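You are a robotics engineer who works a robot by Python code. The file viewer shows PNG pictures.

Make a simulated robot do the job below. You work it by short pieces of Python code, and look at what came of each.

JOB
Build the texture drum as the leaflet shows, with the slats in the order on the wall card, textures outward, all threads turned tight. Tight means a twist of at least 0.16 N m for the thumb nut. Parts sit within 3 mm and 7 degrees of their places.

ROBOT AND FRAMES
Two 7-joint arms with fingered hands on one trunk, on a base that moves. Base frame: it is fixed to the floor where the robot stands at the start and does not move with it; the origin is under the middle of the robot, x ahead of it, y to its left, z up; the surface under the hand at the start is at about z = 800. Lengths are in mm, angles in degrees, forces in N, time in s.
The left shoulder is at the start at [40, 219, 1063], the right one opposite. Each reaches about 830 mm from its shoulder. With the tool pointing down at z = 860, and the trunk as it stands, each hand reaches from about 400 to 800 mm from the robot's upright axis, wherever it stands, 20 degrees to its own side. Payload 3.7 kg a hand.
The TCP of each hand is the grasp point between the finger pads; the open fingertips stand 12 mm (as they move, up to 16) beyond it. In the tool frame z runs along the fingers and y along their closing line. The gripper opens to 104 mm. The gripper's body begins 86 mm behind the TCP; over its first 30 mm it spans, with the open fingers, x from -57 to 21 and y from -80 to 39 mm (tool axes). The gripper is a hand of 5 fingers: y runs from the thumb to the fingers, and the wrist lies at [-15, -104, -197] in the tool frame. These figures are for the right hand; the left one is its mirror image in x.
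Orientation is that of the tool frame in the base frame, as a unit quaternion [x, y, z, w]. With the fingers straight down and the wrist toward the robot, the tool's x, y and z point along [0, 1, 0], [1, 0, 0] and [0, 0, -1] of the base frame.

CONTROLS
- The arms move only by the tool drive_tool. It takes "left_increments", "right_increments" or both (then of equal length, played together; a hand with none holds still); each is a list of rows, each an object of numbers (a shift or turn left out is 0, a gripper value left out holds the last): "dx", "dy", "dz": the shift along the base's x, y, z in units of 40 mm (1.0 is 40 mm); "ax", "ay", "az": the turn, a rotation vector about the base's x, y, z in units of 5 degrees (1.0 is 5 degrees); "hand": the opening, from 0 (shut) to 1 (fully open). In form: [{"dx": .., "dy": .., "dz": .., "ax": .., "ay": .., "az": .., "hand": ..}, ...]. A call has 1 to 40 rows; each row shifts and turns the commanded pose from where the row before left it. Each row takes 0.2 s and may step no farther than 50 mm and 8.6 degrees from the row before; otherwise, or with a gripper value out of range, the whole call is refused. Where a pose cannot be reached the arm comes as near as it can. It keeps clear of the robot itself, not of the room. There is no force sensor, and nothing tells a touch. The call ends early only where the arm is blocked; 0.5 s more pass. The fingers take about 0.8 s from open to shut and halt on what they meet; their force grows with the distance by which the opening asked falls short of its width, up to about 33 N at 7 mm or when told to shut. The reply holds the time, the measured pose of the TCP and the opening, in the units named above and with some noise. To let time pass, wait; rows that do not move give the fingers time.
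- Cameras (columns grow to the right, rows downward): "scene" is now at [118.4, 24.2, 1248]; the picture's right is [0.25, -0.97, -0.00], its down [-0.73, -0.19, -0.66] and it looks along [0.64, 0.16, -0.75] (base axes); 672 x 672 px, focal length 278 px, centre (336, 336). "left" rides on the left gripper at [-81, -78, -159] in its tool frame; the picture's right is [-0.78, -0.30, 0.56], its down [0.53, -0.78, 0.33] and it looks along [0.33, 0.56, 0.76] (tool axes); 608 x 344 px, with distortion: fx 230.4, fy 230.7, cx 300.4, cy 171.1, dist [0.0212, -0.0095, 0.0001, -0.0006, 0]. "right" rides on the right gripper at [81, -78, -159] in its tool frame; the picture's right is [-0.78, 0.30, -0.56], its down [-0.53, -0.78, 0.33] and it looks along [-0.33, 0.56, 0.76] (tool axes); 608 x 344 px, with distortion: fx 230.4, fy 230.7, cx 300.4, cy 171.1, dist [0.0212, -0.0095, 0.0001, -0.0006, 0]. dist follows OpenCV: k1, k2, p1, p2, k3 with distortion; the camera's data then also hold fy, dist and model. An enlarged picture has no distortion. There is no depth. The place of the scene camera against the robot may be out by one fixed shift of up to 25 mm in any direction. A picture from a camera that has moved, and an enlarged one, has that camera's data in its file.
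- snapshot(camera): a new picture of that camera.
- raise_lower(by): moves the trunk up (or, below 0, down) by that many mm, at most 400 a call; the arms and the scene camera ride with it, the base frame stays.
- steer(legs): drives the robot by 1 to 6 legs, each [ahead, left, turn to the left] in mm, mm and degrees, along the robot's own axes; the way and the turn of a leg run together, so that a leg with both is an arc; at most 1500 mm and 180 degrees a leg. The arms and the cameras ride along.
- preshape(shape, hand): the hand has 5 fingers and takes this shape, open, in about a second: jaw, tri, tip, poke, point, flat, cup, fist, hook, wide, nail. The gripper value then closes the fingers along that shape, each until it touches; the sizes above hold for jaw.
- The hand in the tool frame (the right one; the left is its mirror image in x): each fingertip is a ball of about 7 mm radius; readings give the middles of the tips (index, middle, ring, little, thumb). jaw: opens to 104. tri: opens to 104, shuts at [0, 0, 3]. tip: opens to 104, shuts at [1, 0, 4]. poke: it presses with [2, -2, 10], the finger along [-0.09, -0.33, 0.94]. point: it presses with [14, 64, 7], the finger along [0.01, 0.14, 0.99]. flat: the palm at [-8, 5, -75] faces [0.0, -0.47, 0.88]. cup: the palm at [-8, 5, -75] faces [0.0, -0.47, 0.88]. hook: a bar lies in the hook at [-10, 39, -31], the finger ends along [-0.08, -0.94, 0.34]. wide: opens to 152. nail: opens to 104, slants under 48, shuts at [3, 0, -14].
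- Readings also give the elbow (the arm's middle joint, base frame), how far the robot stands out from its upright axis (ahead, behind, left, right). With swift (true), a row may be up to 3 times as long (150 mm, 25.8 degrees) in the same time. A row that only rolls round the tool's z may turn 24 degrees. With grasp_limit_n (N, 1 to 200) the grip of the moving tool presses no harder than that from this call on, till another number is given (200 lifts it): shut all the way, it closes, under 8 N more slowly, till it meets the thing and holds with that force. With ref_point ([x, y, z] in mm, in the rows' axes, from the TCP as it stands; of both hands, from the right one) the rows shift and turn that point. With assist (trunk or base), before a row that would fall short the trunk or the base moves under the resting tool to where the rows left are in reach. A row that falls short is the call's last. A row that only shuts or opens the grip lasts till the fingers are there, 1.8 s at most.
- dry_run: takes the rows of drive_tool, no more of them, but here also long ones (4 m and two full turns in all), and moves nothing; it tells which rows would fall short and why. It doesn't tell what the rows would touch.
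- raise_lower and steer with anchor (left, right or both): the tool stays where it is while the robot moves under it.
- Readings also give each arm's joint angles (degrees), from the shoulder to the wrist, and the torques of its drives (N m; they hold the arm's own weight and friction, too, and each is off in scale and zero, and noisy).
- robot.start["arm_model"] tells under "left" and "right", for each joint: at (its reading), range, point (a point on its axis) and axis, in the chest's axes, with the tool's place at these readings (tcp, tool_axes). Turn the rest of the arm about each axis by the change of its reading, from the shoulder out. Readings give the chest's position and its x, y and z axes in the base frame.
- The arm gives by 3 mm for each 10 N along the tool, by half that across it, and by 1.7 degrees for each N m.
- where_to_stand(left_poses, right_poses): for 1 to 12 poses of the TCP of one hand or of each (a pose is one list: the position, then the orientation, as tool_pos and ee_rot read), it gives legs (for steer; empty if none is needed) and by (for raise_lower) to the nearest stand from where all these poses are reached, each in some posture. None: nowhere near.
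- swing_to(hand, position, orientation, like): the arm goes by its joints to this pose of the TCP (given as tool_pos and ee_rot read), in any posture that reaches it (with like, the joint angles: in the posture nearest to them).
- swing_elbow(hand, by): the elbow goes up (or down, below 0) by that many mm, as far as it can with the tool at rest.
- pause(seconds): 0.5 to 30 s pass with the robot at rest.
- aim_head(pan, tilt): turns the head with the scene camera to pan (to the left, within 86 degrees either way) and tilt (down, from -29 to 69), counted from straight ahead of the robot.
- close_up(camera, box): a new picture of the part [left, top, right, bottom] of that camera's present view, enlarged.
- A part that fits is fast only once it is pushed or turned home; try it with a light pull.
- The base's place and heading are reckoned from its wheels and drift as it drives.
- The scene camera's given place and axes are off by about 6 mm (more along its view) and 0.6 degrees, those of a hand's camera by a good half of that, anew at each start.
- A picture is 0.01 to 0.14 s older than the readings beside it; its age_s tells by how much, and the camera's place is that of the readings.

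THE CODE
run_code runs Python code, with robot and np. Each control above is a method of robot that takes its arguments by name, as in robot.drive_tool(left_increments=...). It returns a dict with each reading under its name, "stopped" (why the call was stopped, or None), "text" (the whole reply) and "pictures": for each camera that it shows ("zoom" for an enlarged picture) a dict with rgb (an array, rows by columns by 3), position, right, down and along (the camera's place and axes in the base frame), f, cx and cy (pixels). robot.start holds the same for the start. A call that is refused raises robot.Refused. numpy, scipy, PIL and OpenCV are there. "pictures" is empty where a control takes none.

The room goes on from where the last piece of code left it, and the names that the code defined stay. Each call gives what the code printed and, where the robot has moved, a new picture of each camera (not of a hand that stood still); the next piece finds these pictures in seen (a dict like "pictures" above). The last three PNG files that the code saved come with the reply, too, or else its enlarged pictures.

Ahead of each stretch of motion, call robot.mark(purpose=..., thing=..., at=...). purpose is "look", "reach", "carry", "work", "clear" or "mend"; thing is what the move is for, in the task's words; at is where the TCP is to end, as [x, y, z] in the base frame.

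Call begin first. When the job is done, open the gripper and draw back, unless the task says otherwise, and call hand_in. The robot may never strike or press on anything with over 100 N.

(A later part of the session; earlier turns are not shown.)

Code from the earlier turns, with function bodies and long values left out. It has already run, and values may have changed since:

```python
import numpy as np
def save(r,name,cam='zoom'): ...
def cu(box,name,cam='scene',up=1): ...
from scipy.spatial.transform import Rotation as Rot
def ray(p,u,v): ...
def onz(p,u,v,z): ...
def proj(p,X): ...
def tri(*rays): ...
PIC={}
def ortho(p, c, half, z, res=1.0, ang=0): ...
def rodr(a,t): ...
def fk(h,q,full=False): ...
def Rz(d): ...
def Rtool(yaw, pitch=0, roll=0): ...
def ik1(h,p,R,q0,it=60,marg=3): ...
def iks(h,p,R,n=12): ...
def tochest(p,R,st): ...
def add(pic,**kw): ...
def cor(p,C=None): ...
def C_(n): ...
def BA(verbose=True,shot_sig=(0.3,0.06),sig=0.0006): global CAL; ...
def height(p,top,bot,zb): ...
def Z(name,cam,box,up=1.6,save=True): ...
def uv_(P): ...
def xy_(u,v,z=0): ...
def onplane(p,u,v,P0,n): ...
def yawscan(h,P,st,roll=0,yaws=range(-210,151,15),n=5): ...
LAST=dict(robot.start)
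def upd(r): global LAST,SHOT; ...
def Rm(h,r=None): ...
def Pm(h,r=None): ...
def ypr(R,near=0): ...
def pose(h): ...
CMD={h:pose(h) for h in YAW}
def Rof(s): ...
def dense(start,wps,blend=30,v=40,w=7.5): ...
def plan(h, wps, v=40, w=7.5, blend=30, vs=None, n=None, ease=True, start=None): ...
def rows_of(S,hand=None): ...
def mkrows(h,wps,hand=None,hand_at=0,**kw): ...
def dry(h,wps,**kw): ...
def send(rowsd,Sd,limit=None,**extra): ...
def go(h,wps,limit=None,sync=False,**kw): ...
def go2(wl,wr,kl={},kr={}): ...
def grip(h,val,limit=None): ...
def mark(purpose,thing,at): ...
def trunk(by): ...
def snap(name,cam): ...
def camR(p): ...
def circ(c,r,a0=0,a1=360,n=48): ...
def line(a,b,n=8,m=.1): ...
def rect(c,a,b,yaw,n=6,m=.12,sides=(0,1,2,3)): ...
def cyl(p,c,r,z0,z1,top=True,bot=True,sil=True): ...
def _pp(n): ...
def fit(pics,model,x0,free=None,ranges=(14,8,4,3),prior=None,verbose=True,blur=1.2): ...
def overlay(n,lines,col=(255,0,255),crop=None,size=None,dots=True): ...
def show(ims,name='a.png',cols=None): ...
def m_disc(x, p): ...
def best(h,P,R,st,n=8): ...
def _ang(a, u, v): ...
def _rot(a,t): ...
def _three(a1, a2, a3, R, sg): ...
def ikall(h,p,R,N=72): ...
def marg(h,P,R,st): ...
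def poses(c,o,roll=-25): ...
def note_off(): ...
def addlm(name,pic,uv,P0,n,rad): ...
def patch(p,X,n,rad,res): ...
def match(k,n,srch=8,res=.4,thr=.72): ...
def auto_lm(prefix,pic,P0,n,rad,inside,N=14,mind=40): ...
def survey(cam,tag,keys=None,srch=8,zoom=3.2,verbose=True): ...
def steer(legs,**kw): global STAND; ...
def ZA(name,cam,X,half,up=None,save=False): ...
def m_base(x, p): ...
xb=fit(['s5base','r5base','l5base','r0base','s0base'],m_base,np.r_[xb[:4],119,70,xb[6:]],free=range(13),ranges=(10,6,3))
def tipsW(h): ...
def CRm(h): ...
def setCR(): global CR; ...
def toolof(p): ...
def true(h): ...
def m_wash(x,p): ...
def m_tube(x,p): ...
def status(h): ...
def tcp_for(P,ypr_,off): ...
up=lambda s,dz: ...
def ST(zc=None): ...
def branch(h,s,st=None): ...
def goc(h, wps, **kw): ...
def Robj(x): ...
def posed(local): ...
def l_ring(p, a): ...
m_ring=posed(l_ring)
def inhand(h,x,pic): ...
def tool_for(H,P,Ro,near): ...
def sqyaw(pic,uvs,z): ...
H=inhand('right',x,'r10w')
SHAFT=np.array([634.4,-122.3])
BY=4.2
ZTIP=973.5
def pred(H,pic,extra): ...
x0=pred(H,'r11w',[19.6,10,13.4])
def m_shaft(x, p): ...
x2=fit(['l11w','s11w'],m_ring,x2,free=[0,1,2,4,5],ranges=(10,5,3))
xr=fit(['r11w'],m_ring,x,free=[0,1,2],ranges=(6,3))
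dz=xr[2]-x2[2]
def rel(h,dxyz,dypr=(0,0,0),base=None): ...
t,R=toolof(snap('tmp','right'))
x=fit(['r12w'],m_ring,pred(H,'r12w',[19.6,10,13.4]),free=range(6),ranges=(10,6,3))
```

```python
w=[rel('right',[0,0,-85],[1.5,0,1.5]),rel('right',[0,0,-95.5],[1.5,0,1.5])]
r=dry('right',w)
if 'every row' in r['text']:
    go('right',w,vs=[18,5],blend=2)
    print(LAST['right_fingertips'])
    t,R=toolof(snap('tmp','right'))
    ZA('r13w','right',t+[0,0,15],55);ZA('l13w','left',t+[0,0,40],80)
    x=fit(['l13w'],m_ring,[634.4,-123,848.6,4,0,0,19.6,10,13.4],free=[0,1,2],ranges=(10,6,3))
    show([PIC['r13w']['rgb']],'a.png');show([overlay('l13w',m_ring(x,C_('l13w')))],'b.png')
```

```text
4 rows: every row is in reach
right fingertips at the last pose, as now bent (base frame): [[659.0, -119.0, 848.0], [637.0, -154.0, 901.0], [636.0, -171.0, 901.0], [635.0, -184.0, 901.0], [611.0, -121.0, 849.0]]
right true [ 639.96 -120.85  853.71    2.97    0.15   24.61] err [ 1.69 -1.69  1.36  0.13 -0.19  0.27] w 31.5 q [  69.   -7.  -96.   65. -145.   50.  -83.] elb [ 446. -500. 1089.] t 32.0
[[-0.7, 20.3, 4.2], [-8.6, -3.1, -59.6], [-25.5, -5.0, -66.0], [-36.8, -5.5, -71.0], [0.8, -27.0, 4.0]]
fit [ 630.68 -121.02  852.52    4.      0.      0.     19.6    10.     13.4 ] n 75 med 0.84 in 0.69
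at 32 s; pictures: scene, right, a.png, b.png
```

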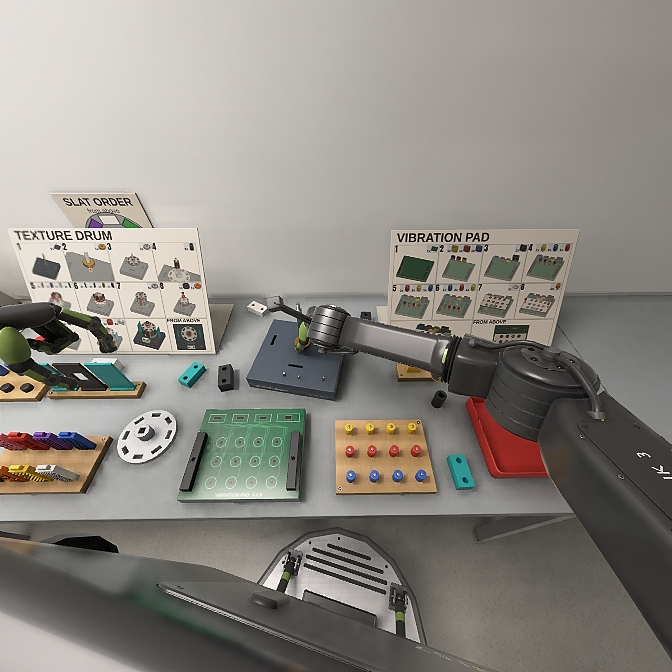

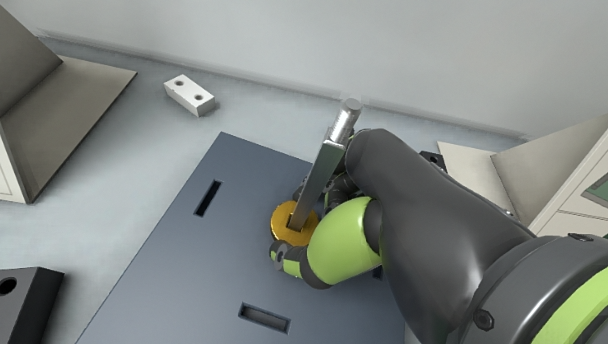

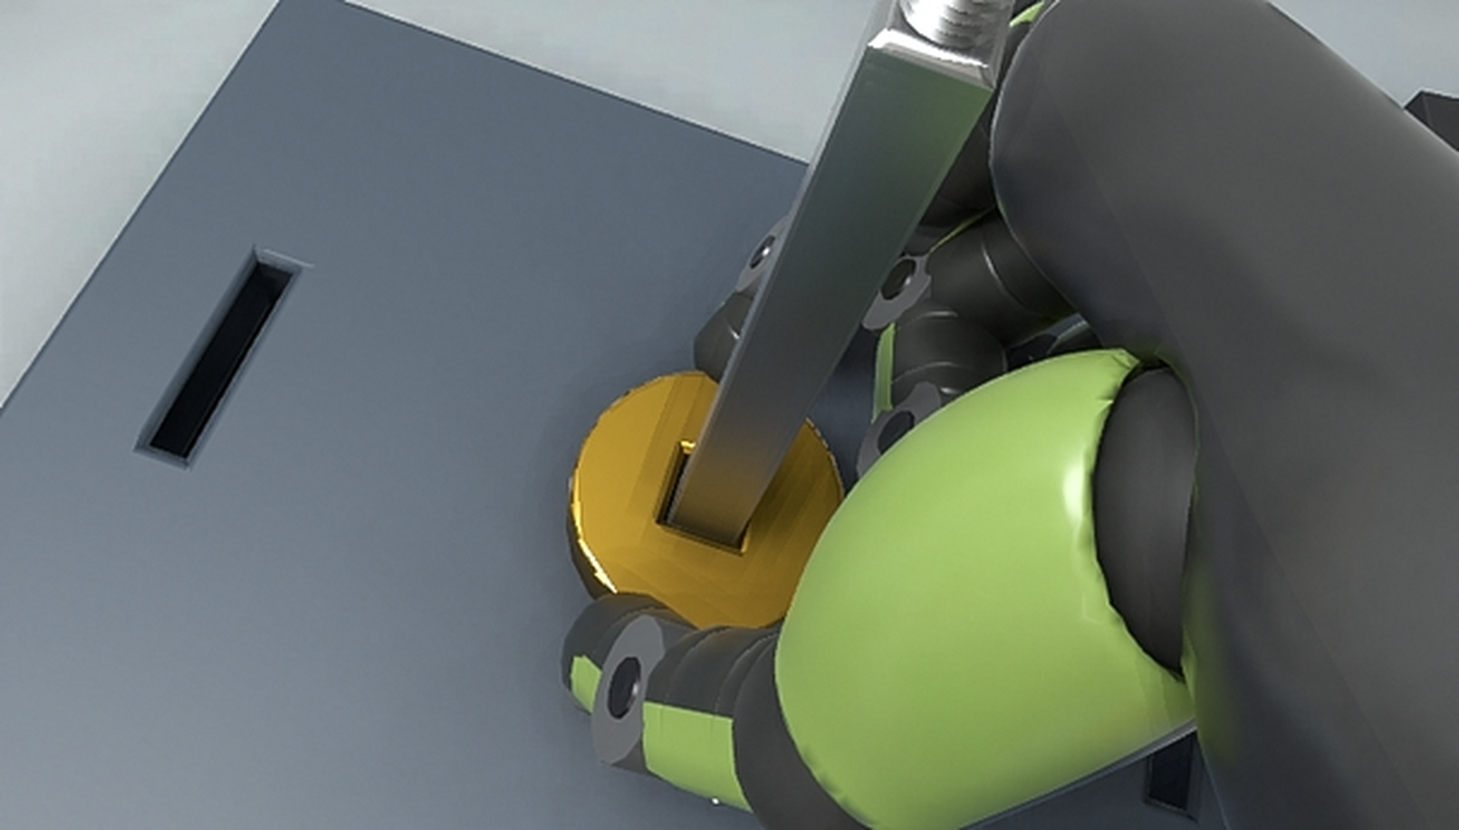

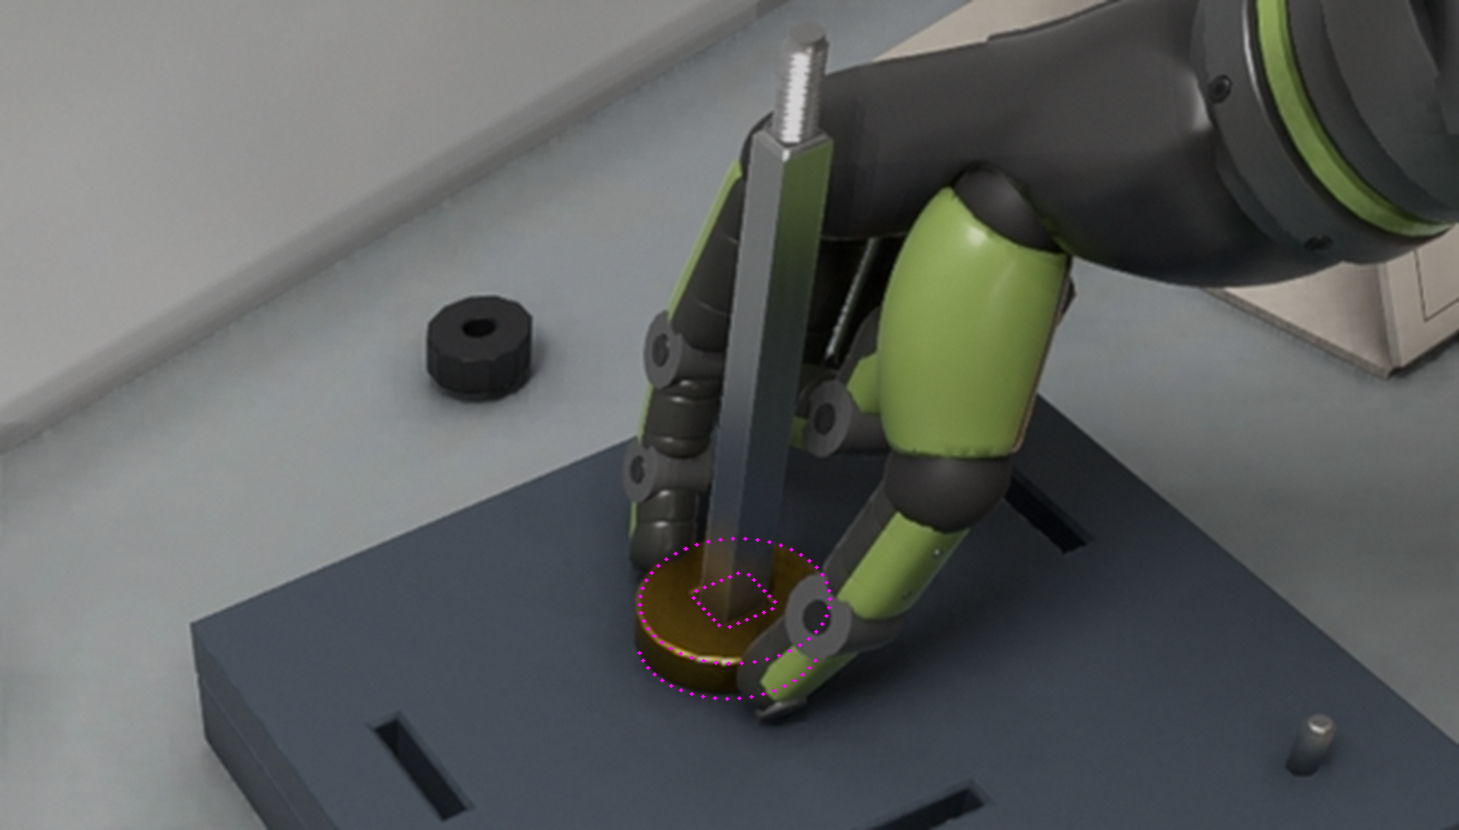

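```python
def l_disc(p,a): # origin: top face centre; R,rs,sa,sb,rh,hh,sq,th
    L=[circ([0,0,0],a[0],n=72)]+cyl(p,(0,0),a[0],-a[7],0,top=False,sil=False)
    for k in range(8):L+=rect(Rz(45*k)@[a[1],0,0],a[2],a[3],45*k)
    return L+cyl(p,(0,0),a[4],0,a[5])+rect([0,0,a[5]],a[6],a[6],0)
m_disc=posed(l_disc)
ZA('l13d','left',[349,116,815],65);ZA('s13d','scene',[349,116,815],65)
x0=np.r_[349,116,810,15.4,0,0,54.2,42.9,8.7,18.7,13.5,21.3,12.6,10]
x=fit(['l13d'],m_disc,x0,free=[0,1,3],ranges=(20,10,5))
xd=fit(['l13d','s13d','s0d1'],m_disc,x,free=[0,1,2,3,6,7,8,9,10,11,12,13],ranges=(8,5,3))
fit(['l13d'],m_disc,xd,free=[0,1,3],ranges=(5,3))
show([overlay(n,m_disc(xd,C_(n)),crop=10,size=600) for n in['l13d','s13d']],'a.png')
for y in range(-60,61,20):print(y,branch('left',np.r_[349,116,826,y,0,-25]),' || ',branch('left',np.r_[634,-122,876,y-11,0,-25]))
for y in range(-60,61,20):print(y,branch('right',np.r_[576,-455,828,y,0,25]))
```

```text
fit [347.82 114.68 810.    15.72   0.     0.    54.2   42.9    8.7   18.7   13.5   21.3   12.6   10.  ] n 360 med 0.95 in 0.76
fit [348.2  115.05 809.35  15.73   0.     0.    54.5   43.09   8.67  18.62  13.62  21.55  12.25  10.47] n 1112 med 0.91 in 0.74
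fit [348.02 114.77 809.35  15.72   0.     0.    54.5   43.09   8.67  18.62  13.62  21.55  12.25  10.47] n 355 med 0.45 in 0.92
-60 d 481 m 34 [-31  72  11  84 -60  81 106] | m 34 [-31  72  11  84 120 -81 -74]  ||  d 576 m 41 [  80   34 -105   47  -36   74  115] | m 35 [ 71  34 -81  47 124 -80 -60]
-40 d 462 m 51 [ 42  96 -91  90 -23  52  95] | m 30 [-36  55  31  90 106 -82 -56]  ||  d 534 m 39 [  82   45 -108   66  -36   52  132] | m 49 [ 60  44 -67  66 112 -66 -36]
-20 d 433 m 45 [ 27 102 -85  97   1  36  88] | m 31 [-33  38  44  97  91 -84 -40]  ||  d 487 m 21 [  90   51 -120   82  -38   29  151] | m 62 [ 55  52 -65  82 101 -50 -10]
0 d 397 m 37 [  52  107 -109  107   11   21   87] | m 37 [ -13  109  -63  107 -121  -33 -130]  ||  d 441 m 27 [  89   56 -119   95  -91   17 -145] | m 49 [ 27  42 -25  95  62 -61  18]
20 d 358 m 28 [  51  110 -113  116   85   13   26] | m 28 [-22   9  61 116  62 -86 -16]  ||  d 403 m 28 [  44   57  -60  105 -136   47 -111] | m 39 [ 24  43 -28 105  41 -61  50]
40 d 319 m 19 [145  67 127 125 127  52  19] | m 19 [-19  -2  64 125  47 -81  -4]  ||  d 379 m 11 [  70   56  -95  111 -153   56  -65] | m 33 [ 26  42 -35 111  21 -71  80]
60 d 285 m 12 [154  73 125 132 151  60   8] | m 12 [ 71   3 134 132  -9 -97 -84]  ||  d 375 m 15 [  95   42 -128  112 -149   67  -27] | m 32 [ 50  48 -70 112  19 -82 121]
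-60 d 378 m 20 [  85   22 -126  111 -144   88   -4] | m 23 [  7   2 -30 111 -32 -92  91]
-40 d 358 m  8 [  92   26 -136  116 -156   72  -11] | m 28 [ 41  39 -74 116   6 -85 122]
-20 d 358 none | m 28 [ 34  44 -64 116  12 -66  98]
0 d 378 m 15 [  25   43  -47  111 -149   54 -119] | m 33 [ 29  46 -53 111  31 -52  66]
20 d 413 m 41 [  67   53  -98  103 -121   25 -128] | m 41 [ 29  44 -46 103  58 -49  27]
40 d 456 m 19 [  89   43 -128   91  -36   16  149] | m 53 [ 34  40 -45  91  79 -58  -6]
60 d 500 m 37 [  78   40 -109   78  -43   42  135] | m 56 [ 54  40 -70  78 106 -59 -32]
at 32 s; pictures: a.png
```

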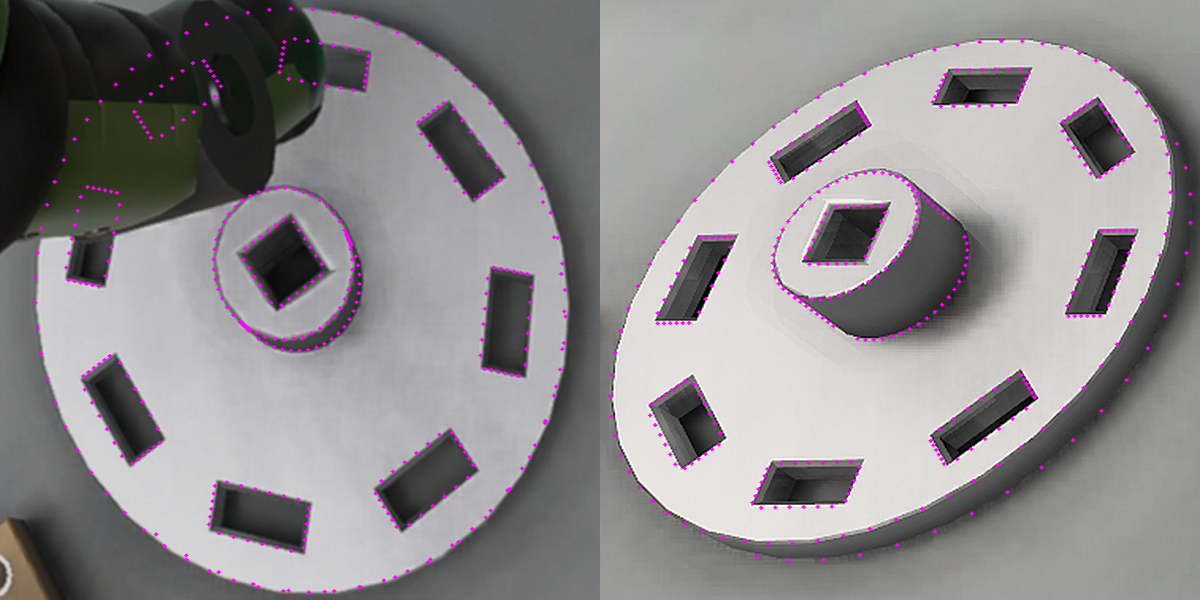

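```python
wr=[rel('right',[-2,-28,14]),[600,-260,950,10,0,25],[578,-380,960,15,0,25]]
for yp in(24,30):
    gs=np.r_[576.3,-455,829,yp,0,25]
    dry('right',wr+[up(gs,70),gs,up(gs,100),[634,-122,1025,yp-43.8,0,25],[634,-122,905,yp-43.8,0,25]],blend=5)
gd=tcp_for([348.1,114.9,823.2],(-15,0,-25),(0,1.5,3.5));print(gd)
dry('left',[up(gd,80),gd,up(gd,100),[634,-122,1005,-26.5,0,-25],[634,-122,876,-26.5,0,-25]],blend=5)
```

```text
27 rows: every row is in reach
right fingertips at the last pose, as now bent (base frame): [[654.0, -130.0, 900.0], [620.0, -154.0, 954.0], [613.0, -169.0, 953.0], [607.0, -181.0, 953.0], [610.0, -112.0, 902.0]]
27 rows: every row is in reach
right fingertips at the last pose, as now bent (base frame): [[655.0, -128.0, 900.0], [624.0, -155.0, 954.0], [618.0, -171.0, 953.0], [613.0, -184.0, 953.0], [609.0, -115.0, 902.0]]
[347.03 116.72 826.37 -15.     0.   -25.  ]
22 rows: every row is in reach
left fingertips at the last pose, as now bent (base frame): [[661.0, -145.0, 877.0], [668.0, -130.0, 869.0], [650.0, -77.0, 916.0], [655.0, -65.0, 918.0], [605.0, -108.0, 874.0]]
at 32 s; pictures: scene
```

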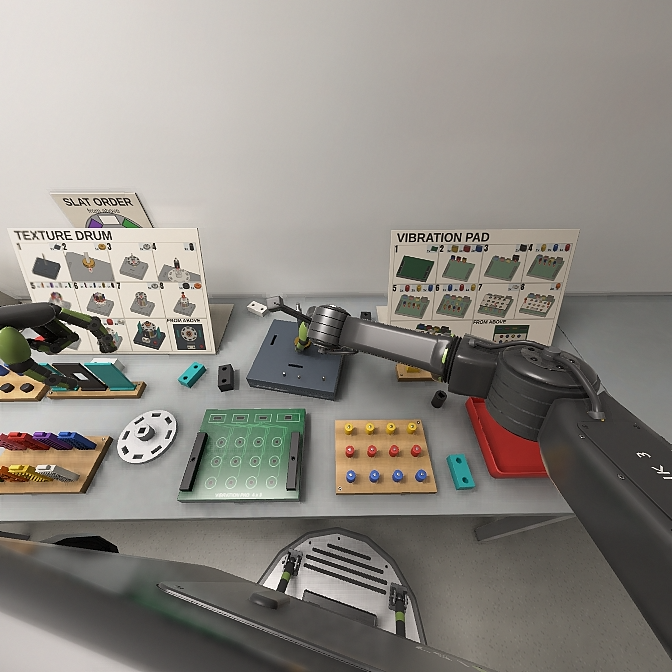

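```python
mark('clear','brass washer',rel('right',[-2,-28,14]))
grip('right',0.5)
mark('reach','lower disc',up(gd,26))
wr=[rel('right',[-2,-30,16]),[605,-260,940,10,0,25],[576.5,-452,905,24,0,25]]
e=true('left')-CMD['left']
go2([up(gd,90),up(gd,26)],wr,dict(hand=0.46,blend=60,vs=[40,18]),dict(hand=0.42,hand_at=1.5,blend=[15,80],vs=[18,40,40]))
note_off()
ZA('l14d','left',[348,115,815],62)
x=fit(['l14d'],m_disc,xd,free=[0,1,3],ranges=(20,10,5,3));print(true('left')-up(gd,26),LAST['left_fingertips'])
ZA('s14b','scene',[634,-122,850],60);ZA('r14b','right',[634,-122,870],70)
xwf=fit(['s14b','r14b'],m_ring,[634.4,-123,848.6,4,0,0,19.6,10,13.4],free=[0,1,2],ranges=(10,6,3))
show([overlay('l14d',m_disc(x,C_('l14d')))],'a.png');show([overlay(n,m_ring(xwf,C_(n)),crop=60,size=600) for n in['s14b','r14b']],'b.png')
```

```text
right true [ 640.23 -120.68  852.95    2.93    0.16   24.45] err [ 1.96 -1.51  0.6   0.1  -0.18  0.12] w 49.0 q [  69.   -7.  -96.   64. -145.   50.  -83.] elb [ 444. -497. 1089.] t 33.7
[[0.1, 33.3, 4.1], [-9.9, -3.6, -46.6], [-25.1, -6.3, -56.1], [-35.7, -7.5, -62.7], [0.4, -31.5, 3.3]]
left true [349.63 116.46 851.1  -14.73   0.11 -25.12] err [ 2.6  -0.26 -1.28  0.27  0.11 -0.12] w 47.2 q [  92.  115. -126.  102.  136.  -42.  -54.] elb [  33.  176. 1188.] t 36.6
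right true [ 577.38 -452.2   904.91   23.97   -0.25   24.99] err [ 0.88 -0.2  -0.09 -0.03 -0.25 -0.01] w 43.9 q [  82.   55. -104.  108. -105.   29. -137.] elb [ 348. -804. 1169.] t 36.6
fit [350.57 114.42 809.35  15.75   0.     0.    54.5   43.09   8.67  18.62  13.62  21.55  12.25  10.47] n 312 med 0.48 in 0.87
[ 2.6  -0.26 -1.28  0.27  0.11 -0.12] [[-9.2, 30.9, 3.7], [9.0, 31.0, 3.9], [24.6, -7.1, -56.0], [35.9, -8.3, -61.1], [-0.8, -30.9, 2.5]]
fit [ 635.24 -123.01  848.67    4.      0.      0.     19.6    10.     13.4 ] n 169 med 0.8 in 0.79
at 37 s; pictures: scene, right, left, a.png, b.png
```

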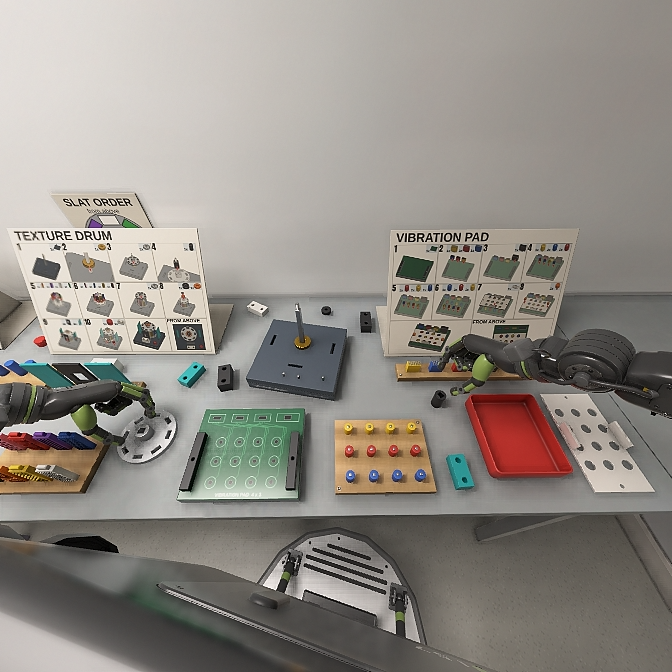

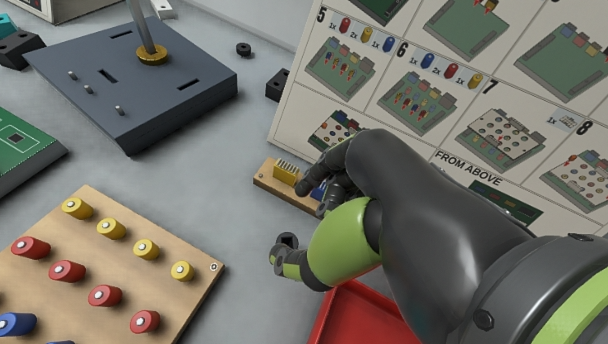

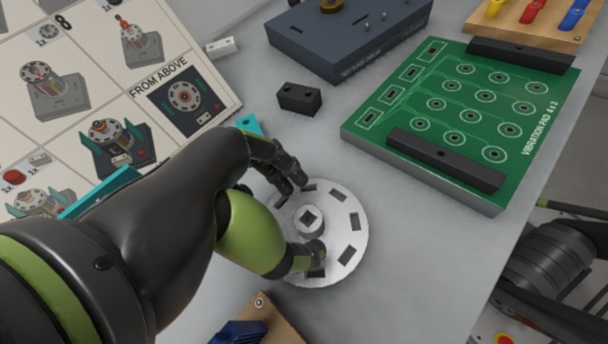

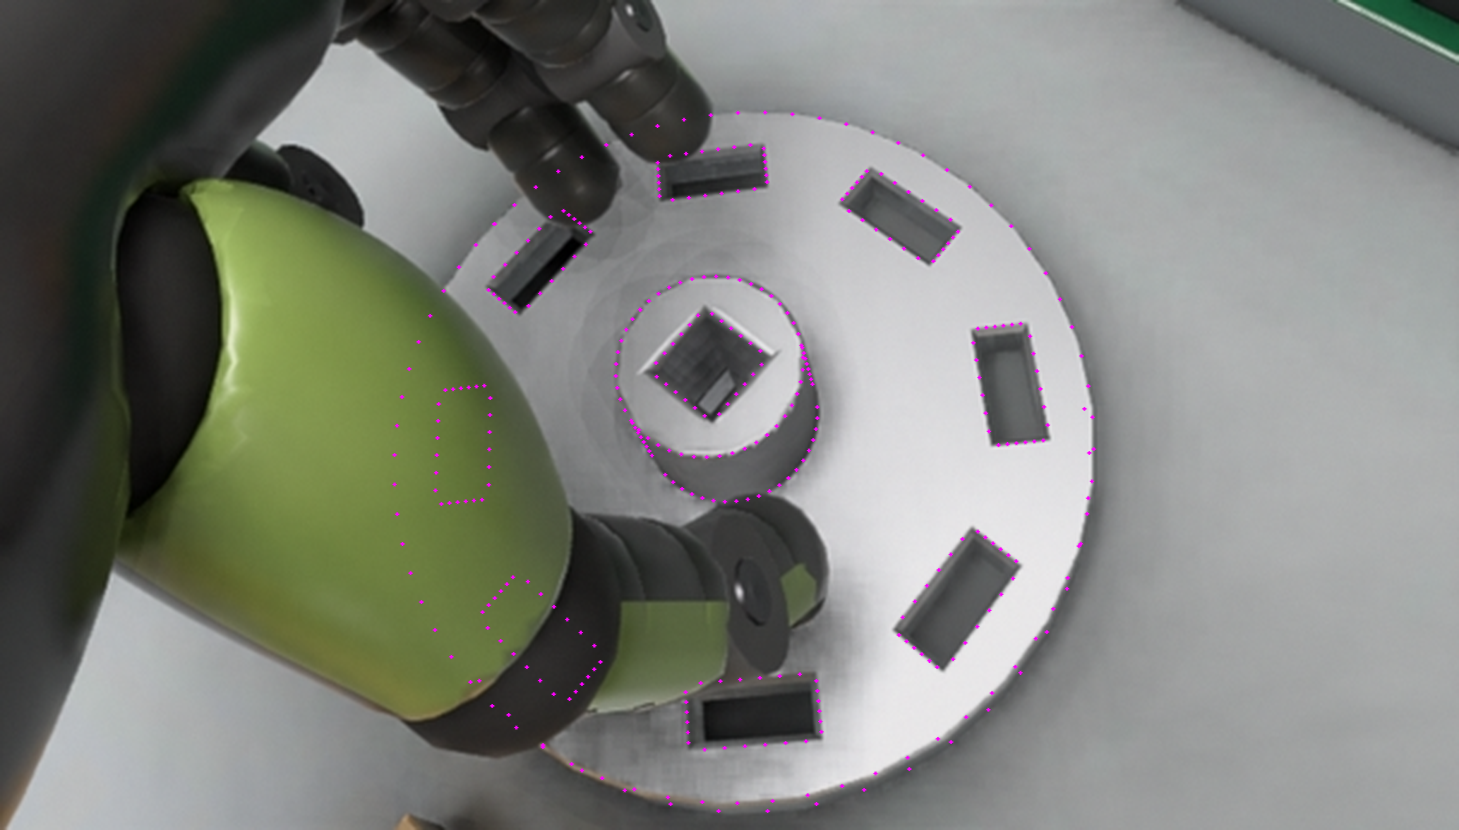

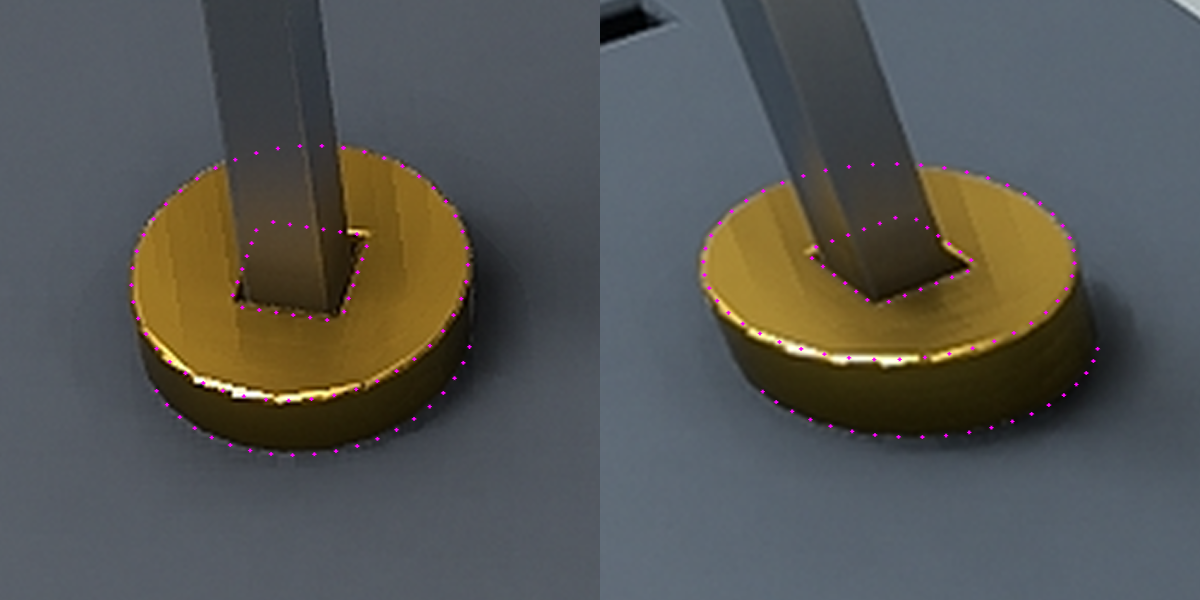

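```python
xd[13]=9.3
x=fit(['l14d'],m_disc,x,free=[0,1,2,3],ranges=(5,3))
gd=tcp_for([x[0],x[1],x[2]+13.8],(-15,0,-25),(0,1.5,3.5))
mark('reach','lower disc',gd)
goc('left',[gd],v=9)
print(LAST['left_fingertips'])
grip('left',0,limit=24)
ZA('l15d','left',x[:3]+[0,0,5],62)
x=fit(['l15d'],m_disc,x,free=range(6),ranges=(20,10,5,3))
H=inhand('left',x,'l15d');print(H[0])
ZA('s15d','scene',x[:3]+[0,0,15],50)
show([overlay('l15d',m_disc(x,C_('l15d')))],'a.png');show([PIC['s15d']['rgb']],'b.png')
```

```text
fit [350.64 114.39 809.12  15.75   0.     0.    54.5   43.09   8.67  18.62  13.62  21.55  12.25  10.47] n 312 med 0.47 in 0.85
left true [348.71 116.01 826.49 -15.29   0.04 -25.2 ] err [ 1.74 -0.45 -0.88 -0.01  0.16 -0.32] w 47.2 q [  96.  112. -133.   99.  139.  -41.  -59.] elb [  46.  181. 1176.] t 37.6
   miss [-0.86 -0.19  0.39 -0.29  0.04 -0.2 ]
[[-9.2, 30.9, 3.7], [9.0, 31.0, 3.9], [24.6, -7.1, -56.0], [35.9, -8.3, -61.1], [-0.8, -30.9, 2.5]]
left true [348.22 114.85 826.23 -15.28  -0.08 -25.12] err [ 1.24 -1.61 -1.14 -0.01  0.04 -0.24] w 21.7 q [  96.  112. -133.   99.  139.  -40.  -58.] elb [  49.  178. 1178.] t 40.1
[[-9.0, 19.1, 3.8], [8.2, 18.0, 4.2], [24.5, -5.5, -63.6], [37.4, -7.0, -69.7], [-1.1, -17.0, 3.1]]
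fit [349.18 112.83 809.22  13.78   0.04   0.11  54.5   43.09   8.67  18.62  13.62  21.55  12.25  10.47] n 303 med 0.38 in 0.84
[ 5.68  1.49 16.12]
at 40 s; pictures: scene, left, a.png, b.png
```

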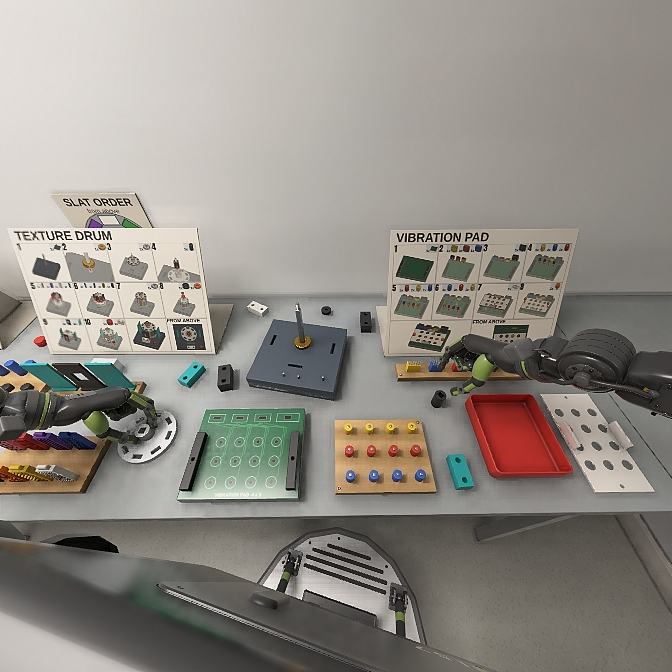

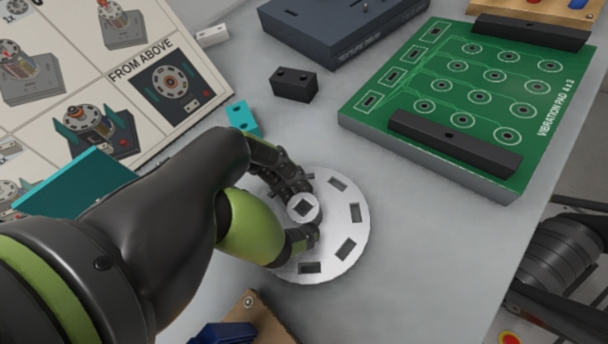

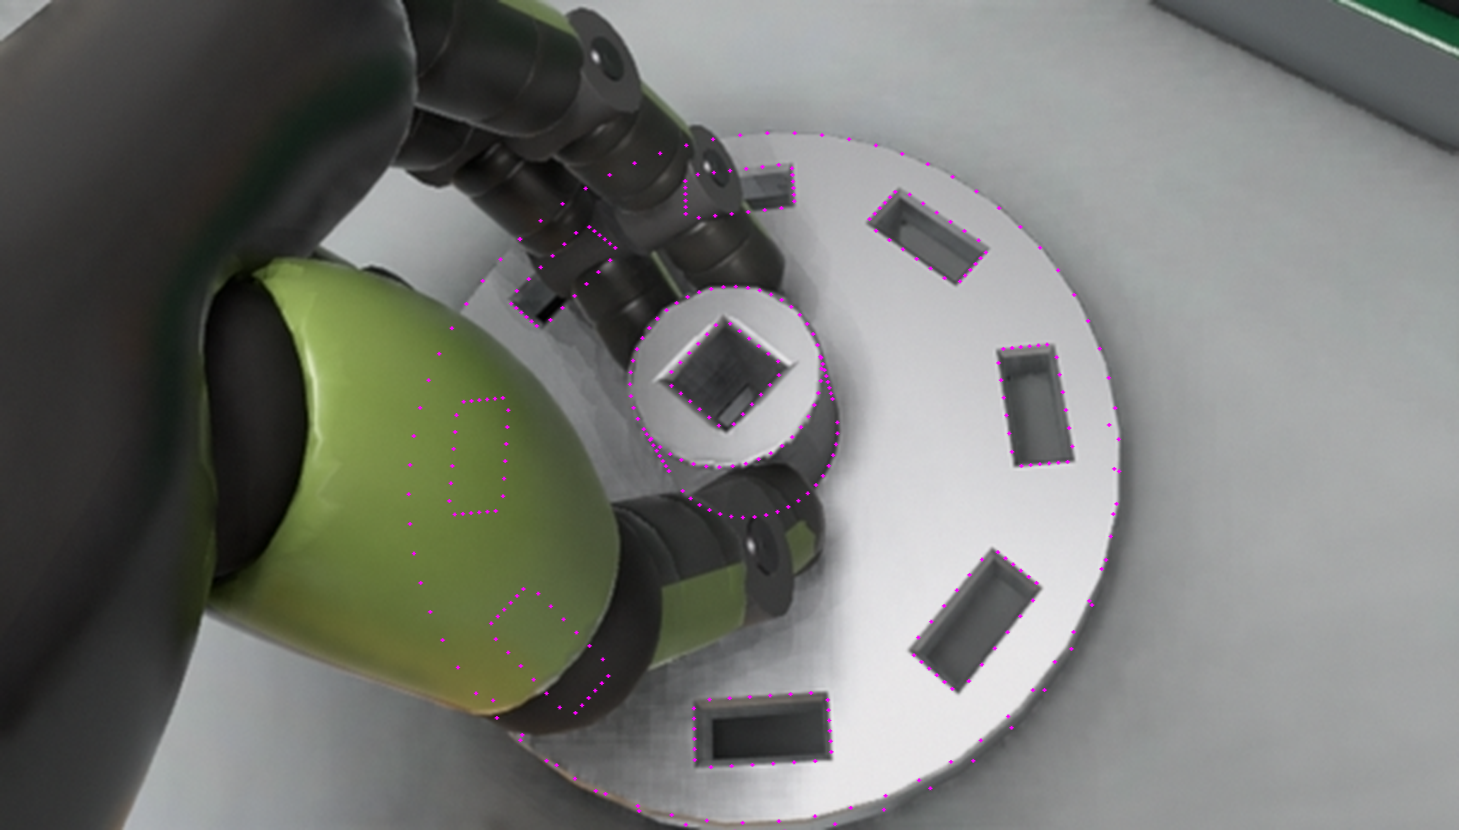

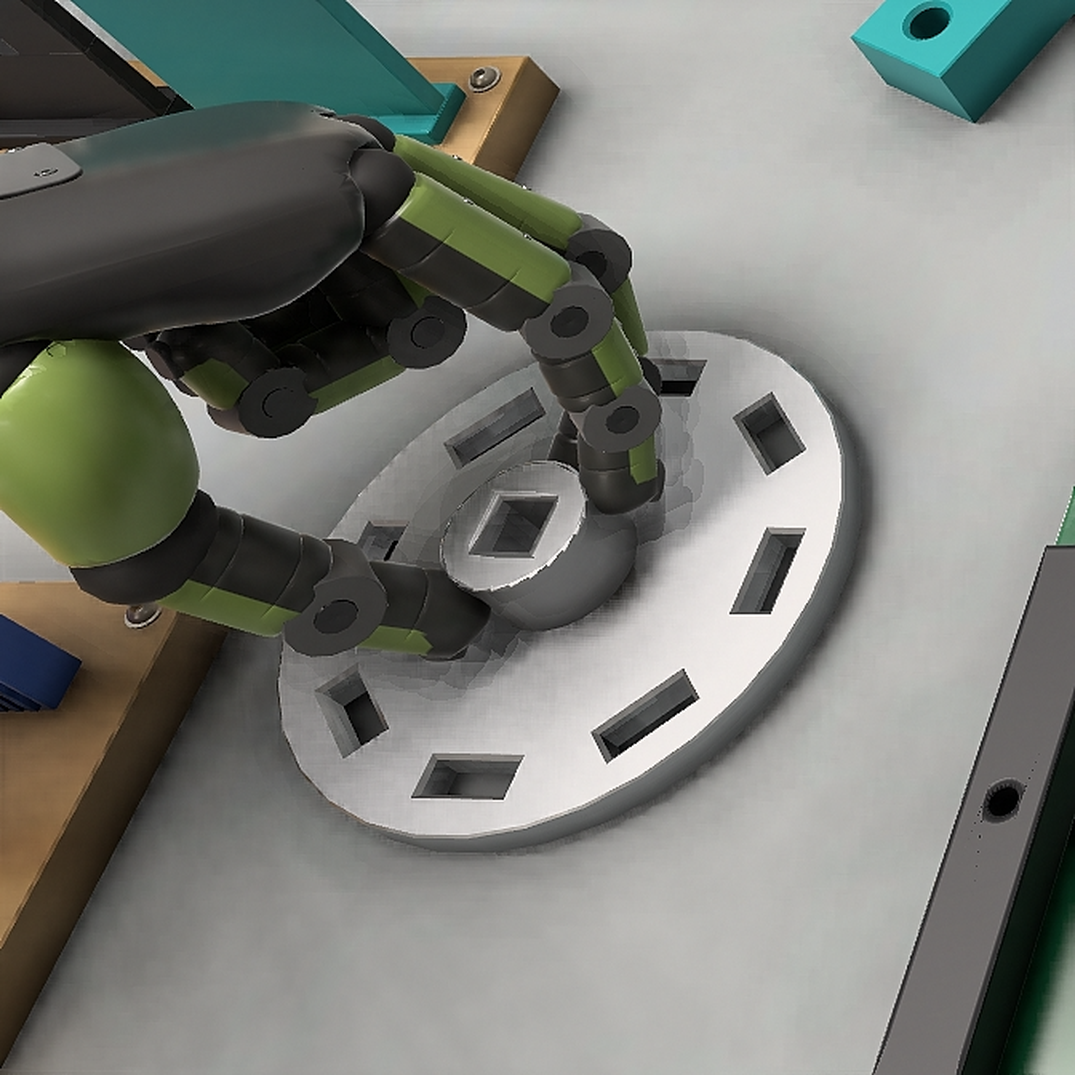

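```python
SHAFT=np.array([634.5,-123.0])
s=tool_for(H,[*SHAFT,ZTIP+17],Rz(BY),-25);print(s)
c=CMD['left'].copy()
via=s.copy();via[:3]=[540,-40,s[2]+14]
w=[up(c,70),via,up(s,10),s]
r=dry('left',w)
if 'every row' in r['text']:
    mark('carry','lower disc',s)
    go('left',w,blend=[50,60,10],vs=[22,36,30,10])
    t,R=toolof(snap('tmp','left'))
    ZA('l16d','left',t-[0,0,15],62);ZA('s16d','scene',t-[0,0,40],70);ZA('r16d','right',t-[0,0,60],70)
    x=fit(['l16d'],m_disc,pred(H,'l16d',xd[6:]),free=range(6),ranges=(20,10,5,3));H=inhand('left',x,'l16d');print(H[0],LAST['left_fingertips'])
    show([overlay('l16d',m_disc(x,C_('l16d')))],'a.png');show([PIC['s16d']['rgb']],'b.png');show([PIC['r16d']['rgb']],'c.png')
```

```text
[ 633.85 -120.83 1007.51  -24.86    0.04  -25.13]
13 rows: every row is in reach
left fingertips at the last pose, as now bent (base frame): [[649.0, -137.0, 1008.0], [655.0, -123.0, 1001.0], [651.0, -73.0, 1055.0], [657.0, -61.0, 1056.0], [620.0, -115.0, 1005.0]]
left true [ 632.94 -119.85 1006.91  -24.63    0.35  -25.18] err [-0.91  0.97 -0.6   0.23  0.31 -0.05] w 20.2 q [ 87.  62. -90.  94. 109. -47.   8.] elb [ 317.  153. 1198.] t 44.4
fit [ 633.56 -122.56  990.      5.79   -2.16    2.38   54.5    43.09    8.67   18.62   13.62   21.55   12.25    9.3 ] n 306 med 0.48 in 0.82
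[ 5.21  1.59 16.25] [[-9.0, 19.1, 3.8], [8.7, 17.9, 3.8], [24.7, -4.3, -65.6], [37.4, -7.0, -69.7], [-1.0, -15.7, 2.0]]
at 44 s; pictures: scene, left, a.png, b.png, c.png
```

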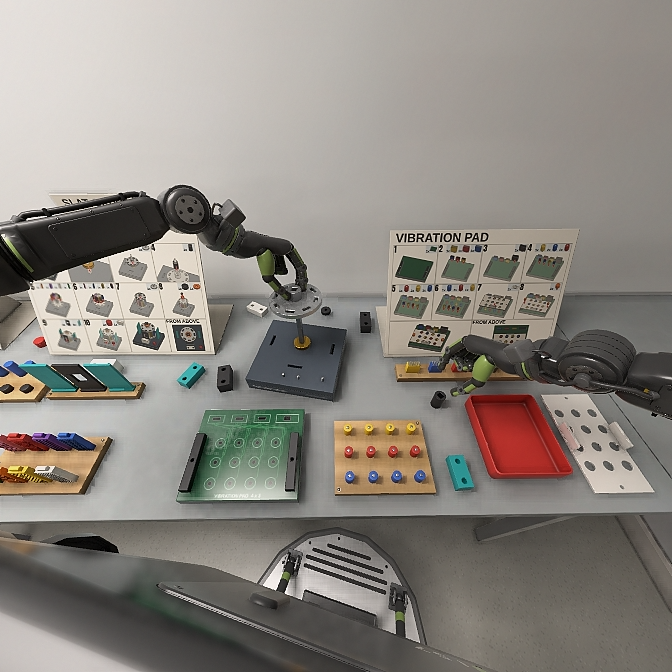

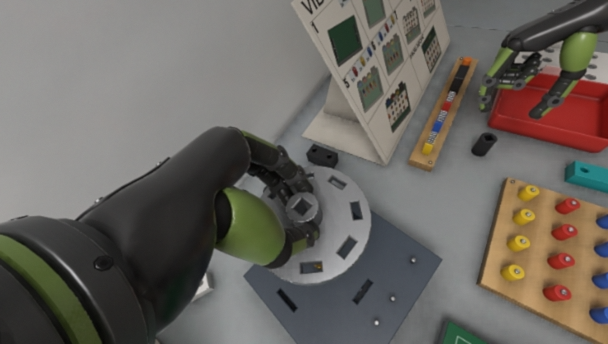

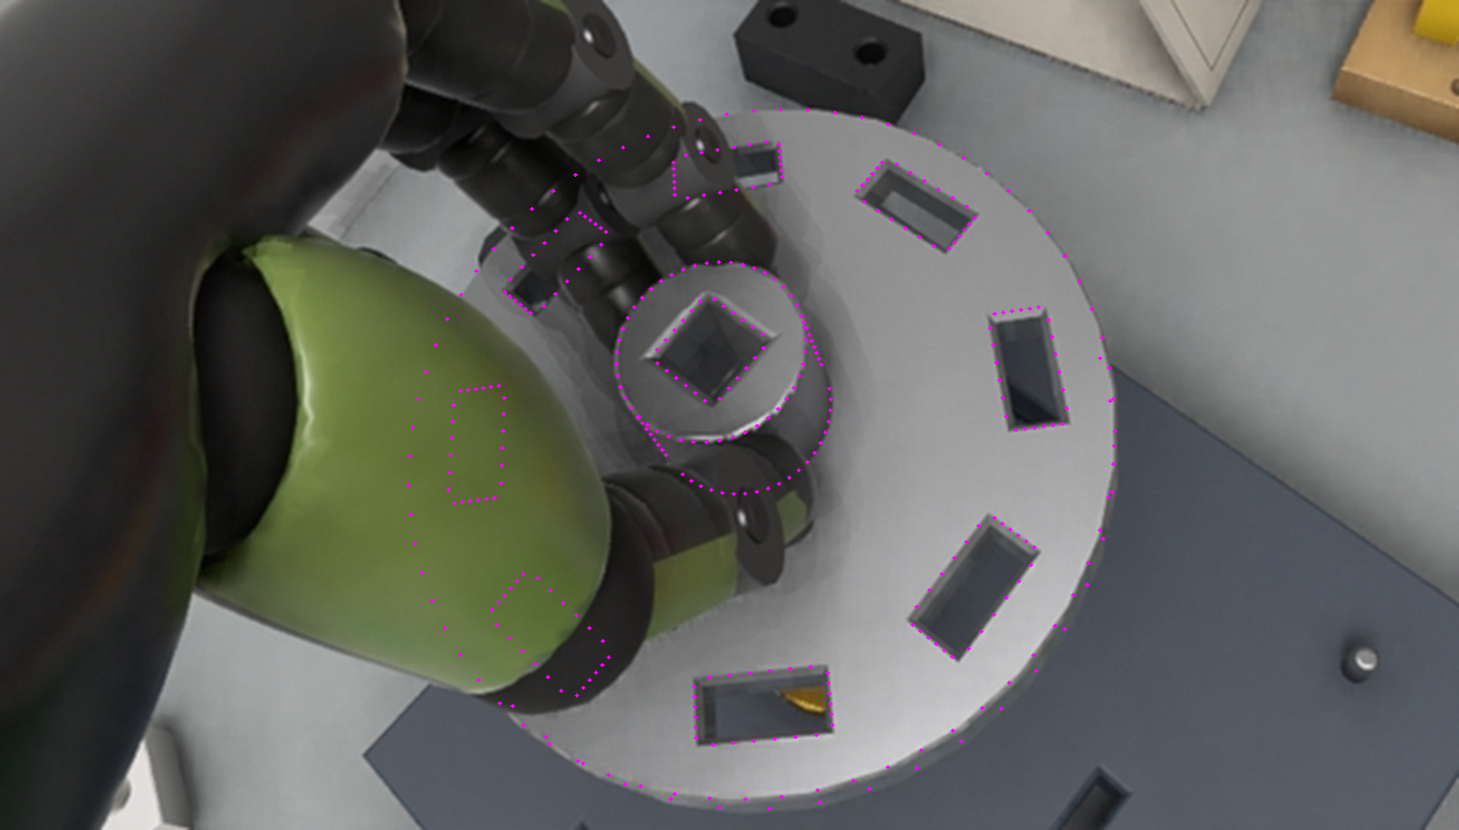

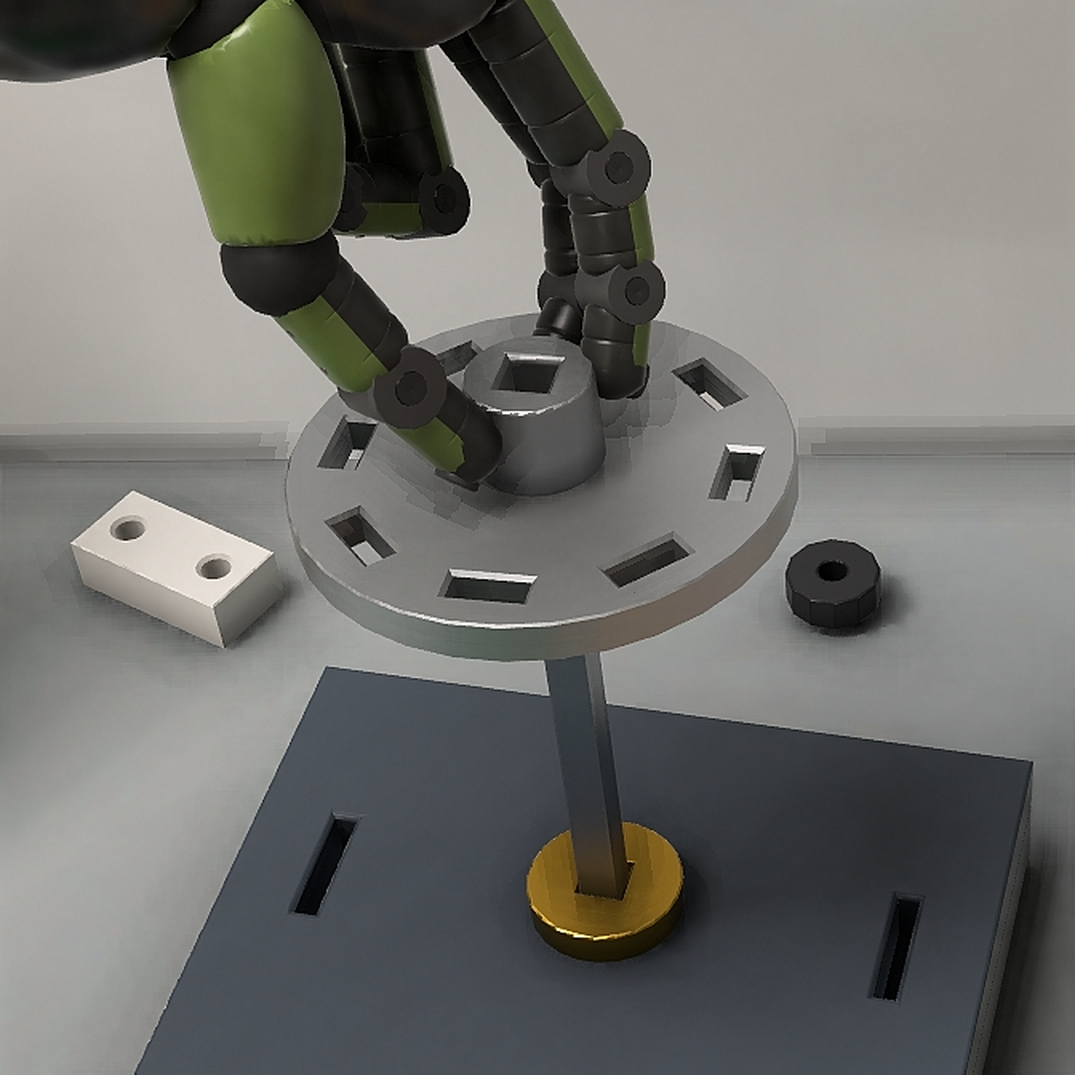

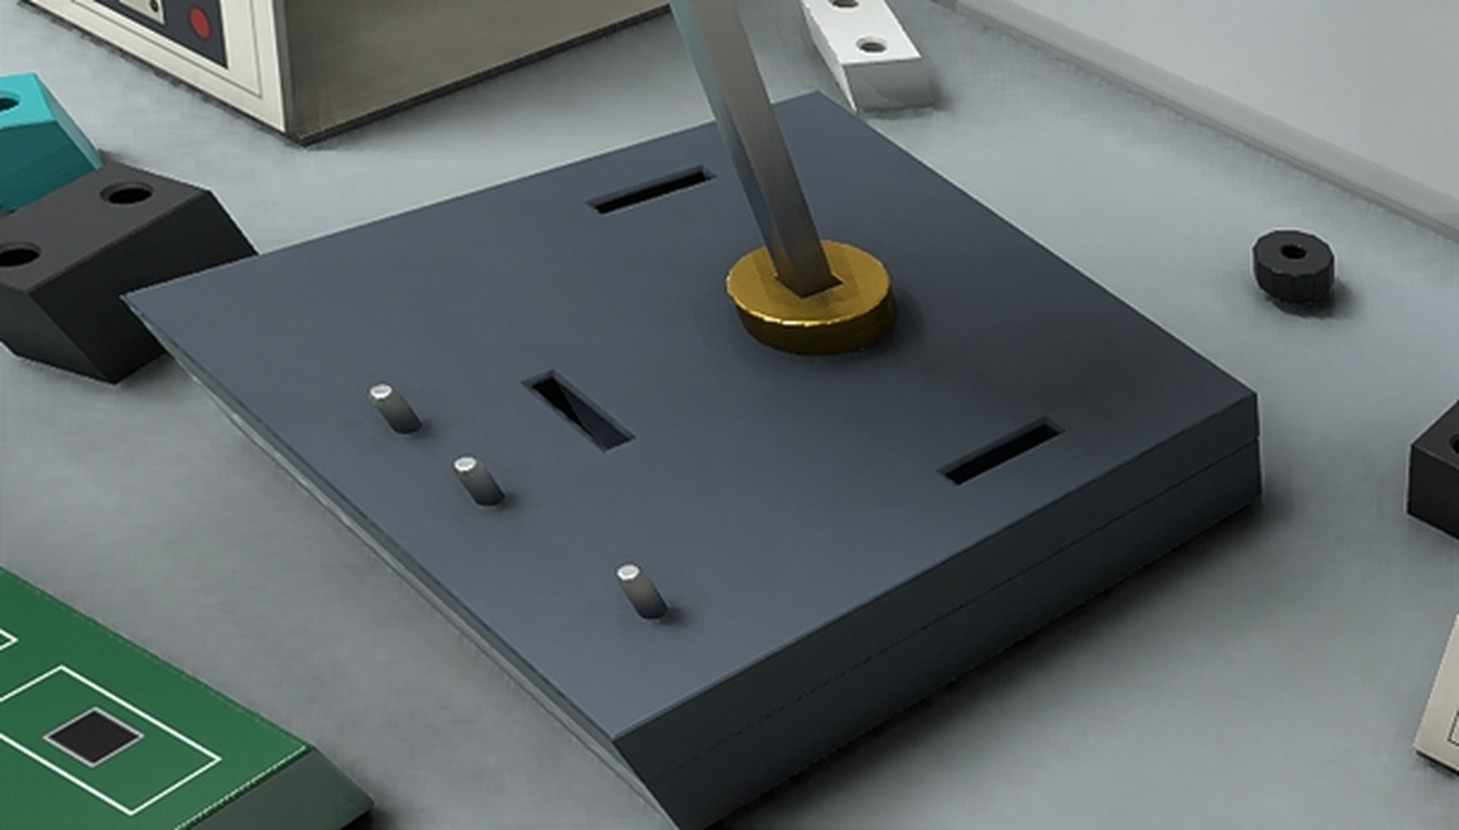

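```python
ZA('l16b','left',[600,-122,838],120)
def m_base2(x,p): return m_base(x,p)[:-2]
bl=fit(['l16b'],m_base2,np.r_[SHAFT,xb[2:]],free=[0,1,2,3],ranges=(10,6,3))
ZA('s16b','scene',[610,-120,860],125,up=1.8)
bs=fit(['s16b'],m_base,np.r_[SHAFT,xb[2:]],free=[0,1,2,3],ranges=(10,6,3))
xs_=fit(['s16d'],m_disc,x,free=range(6),ranges=(10,5,3))
print('left: base-disc',bl[:4]-x[:4],' scene:',bs[:4]-xs_[:4])
show([overlay('l16b',m_base2(bl,C_('l16b')))],'a.png');show([overlay('s16d',m_disc(xs_,C_('s16d')),crop=20,size=700)],'b.png')
```

```text
fit [ 634.24 -122.41  839.4     4.17  119.54   70.05   99.89   75.91   -0.5    32.78    5.88   67.49    4.9   118.  ] n 114 med 0.29 in 0.95
fit [ 634.44 -123.18  839.16    4.24  119.54   70.05   99.89   75.91   -0.5    32.78    5.88   67.49    4.9   118.  ] n 210 med 0.32 in 0.96
fit [ 632.48 -123.56  991.57    5.62   -2.4     2.65   54.5    43.09    8.67   18.62   13.62   21.55   12.25    9.3 ] n 360 med 0.56 in 0.87
left: base-disc [   0.68    0.15 -150.6    -1.62]  scene: [   1.96    0.38 -152.4    -1.38]
at 44 s; pictures: a.png, b.png
```

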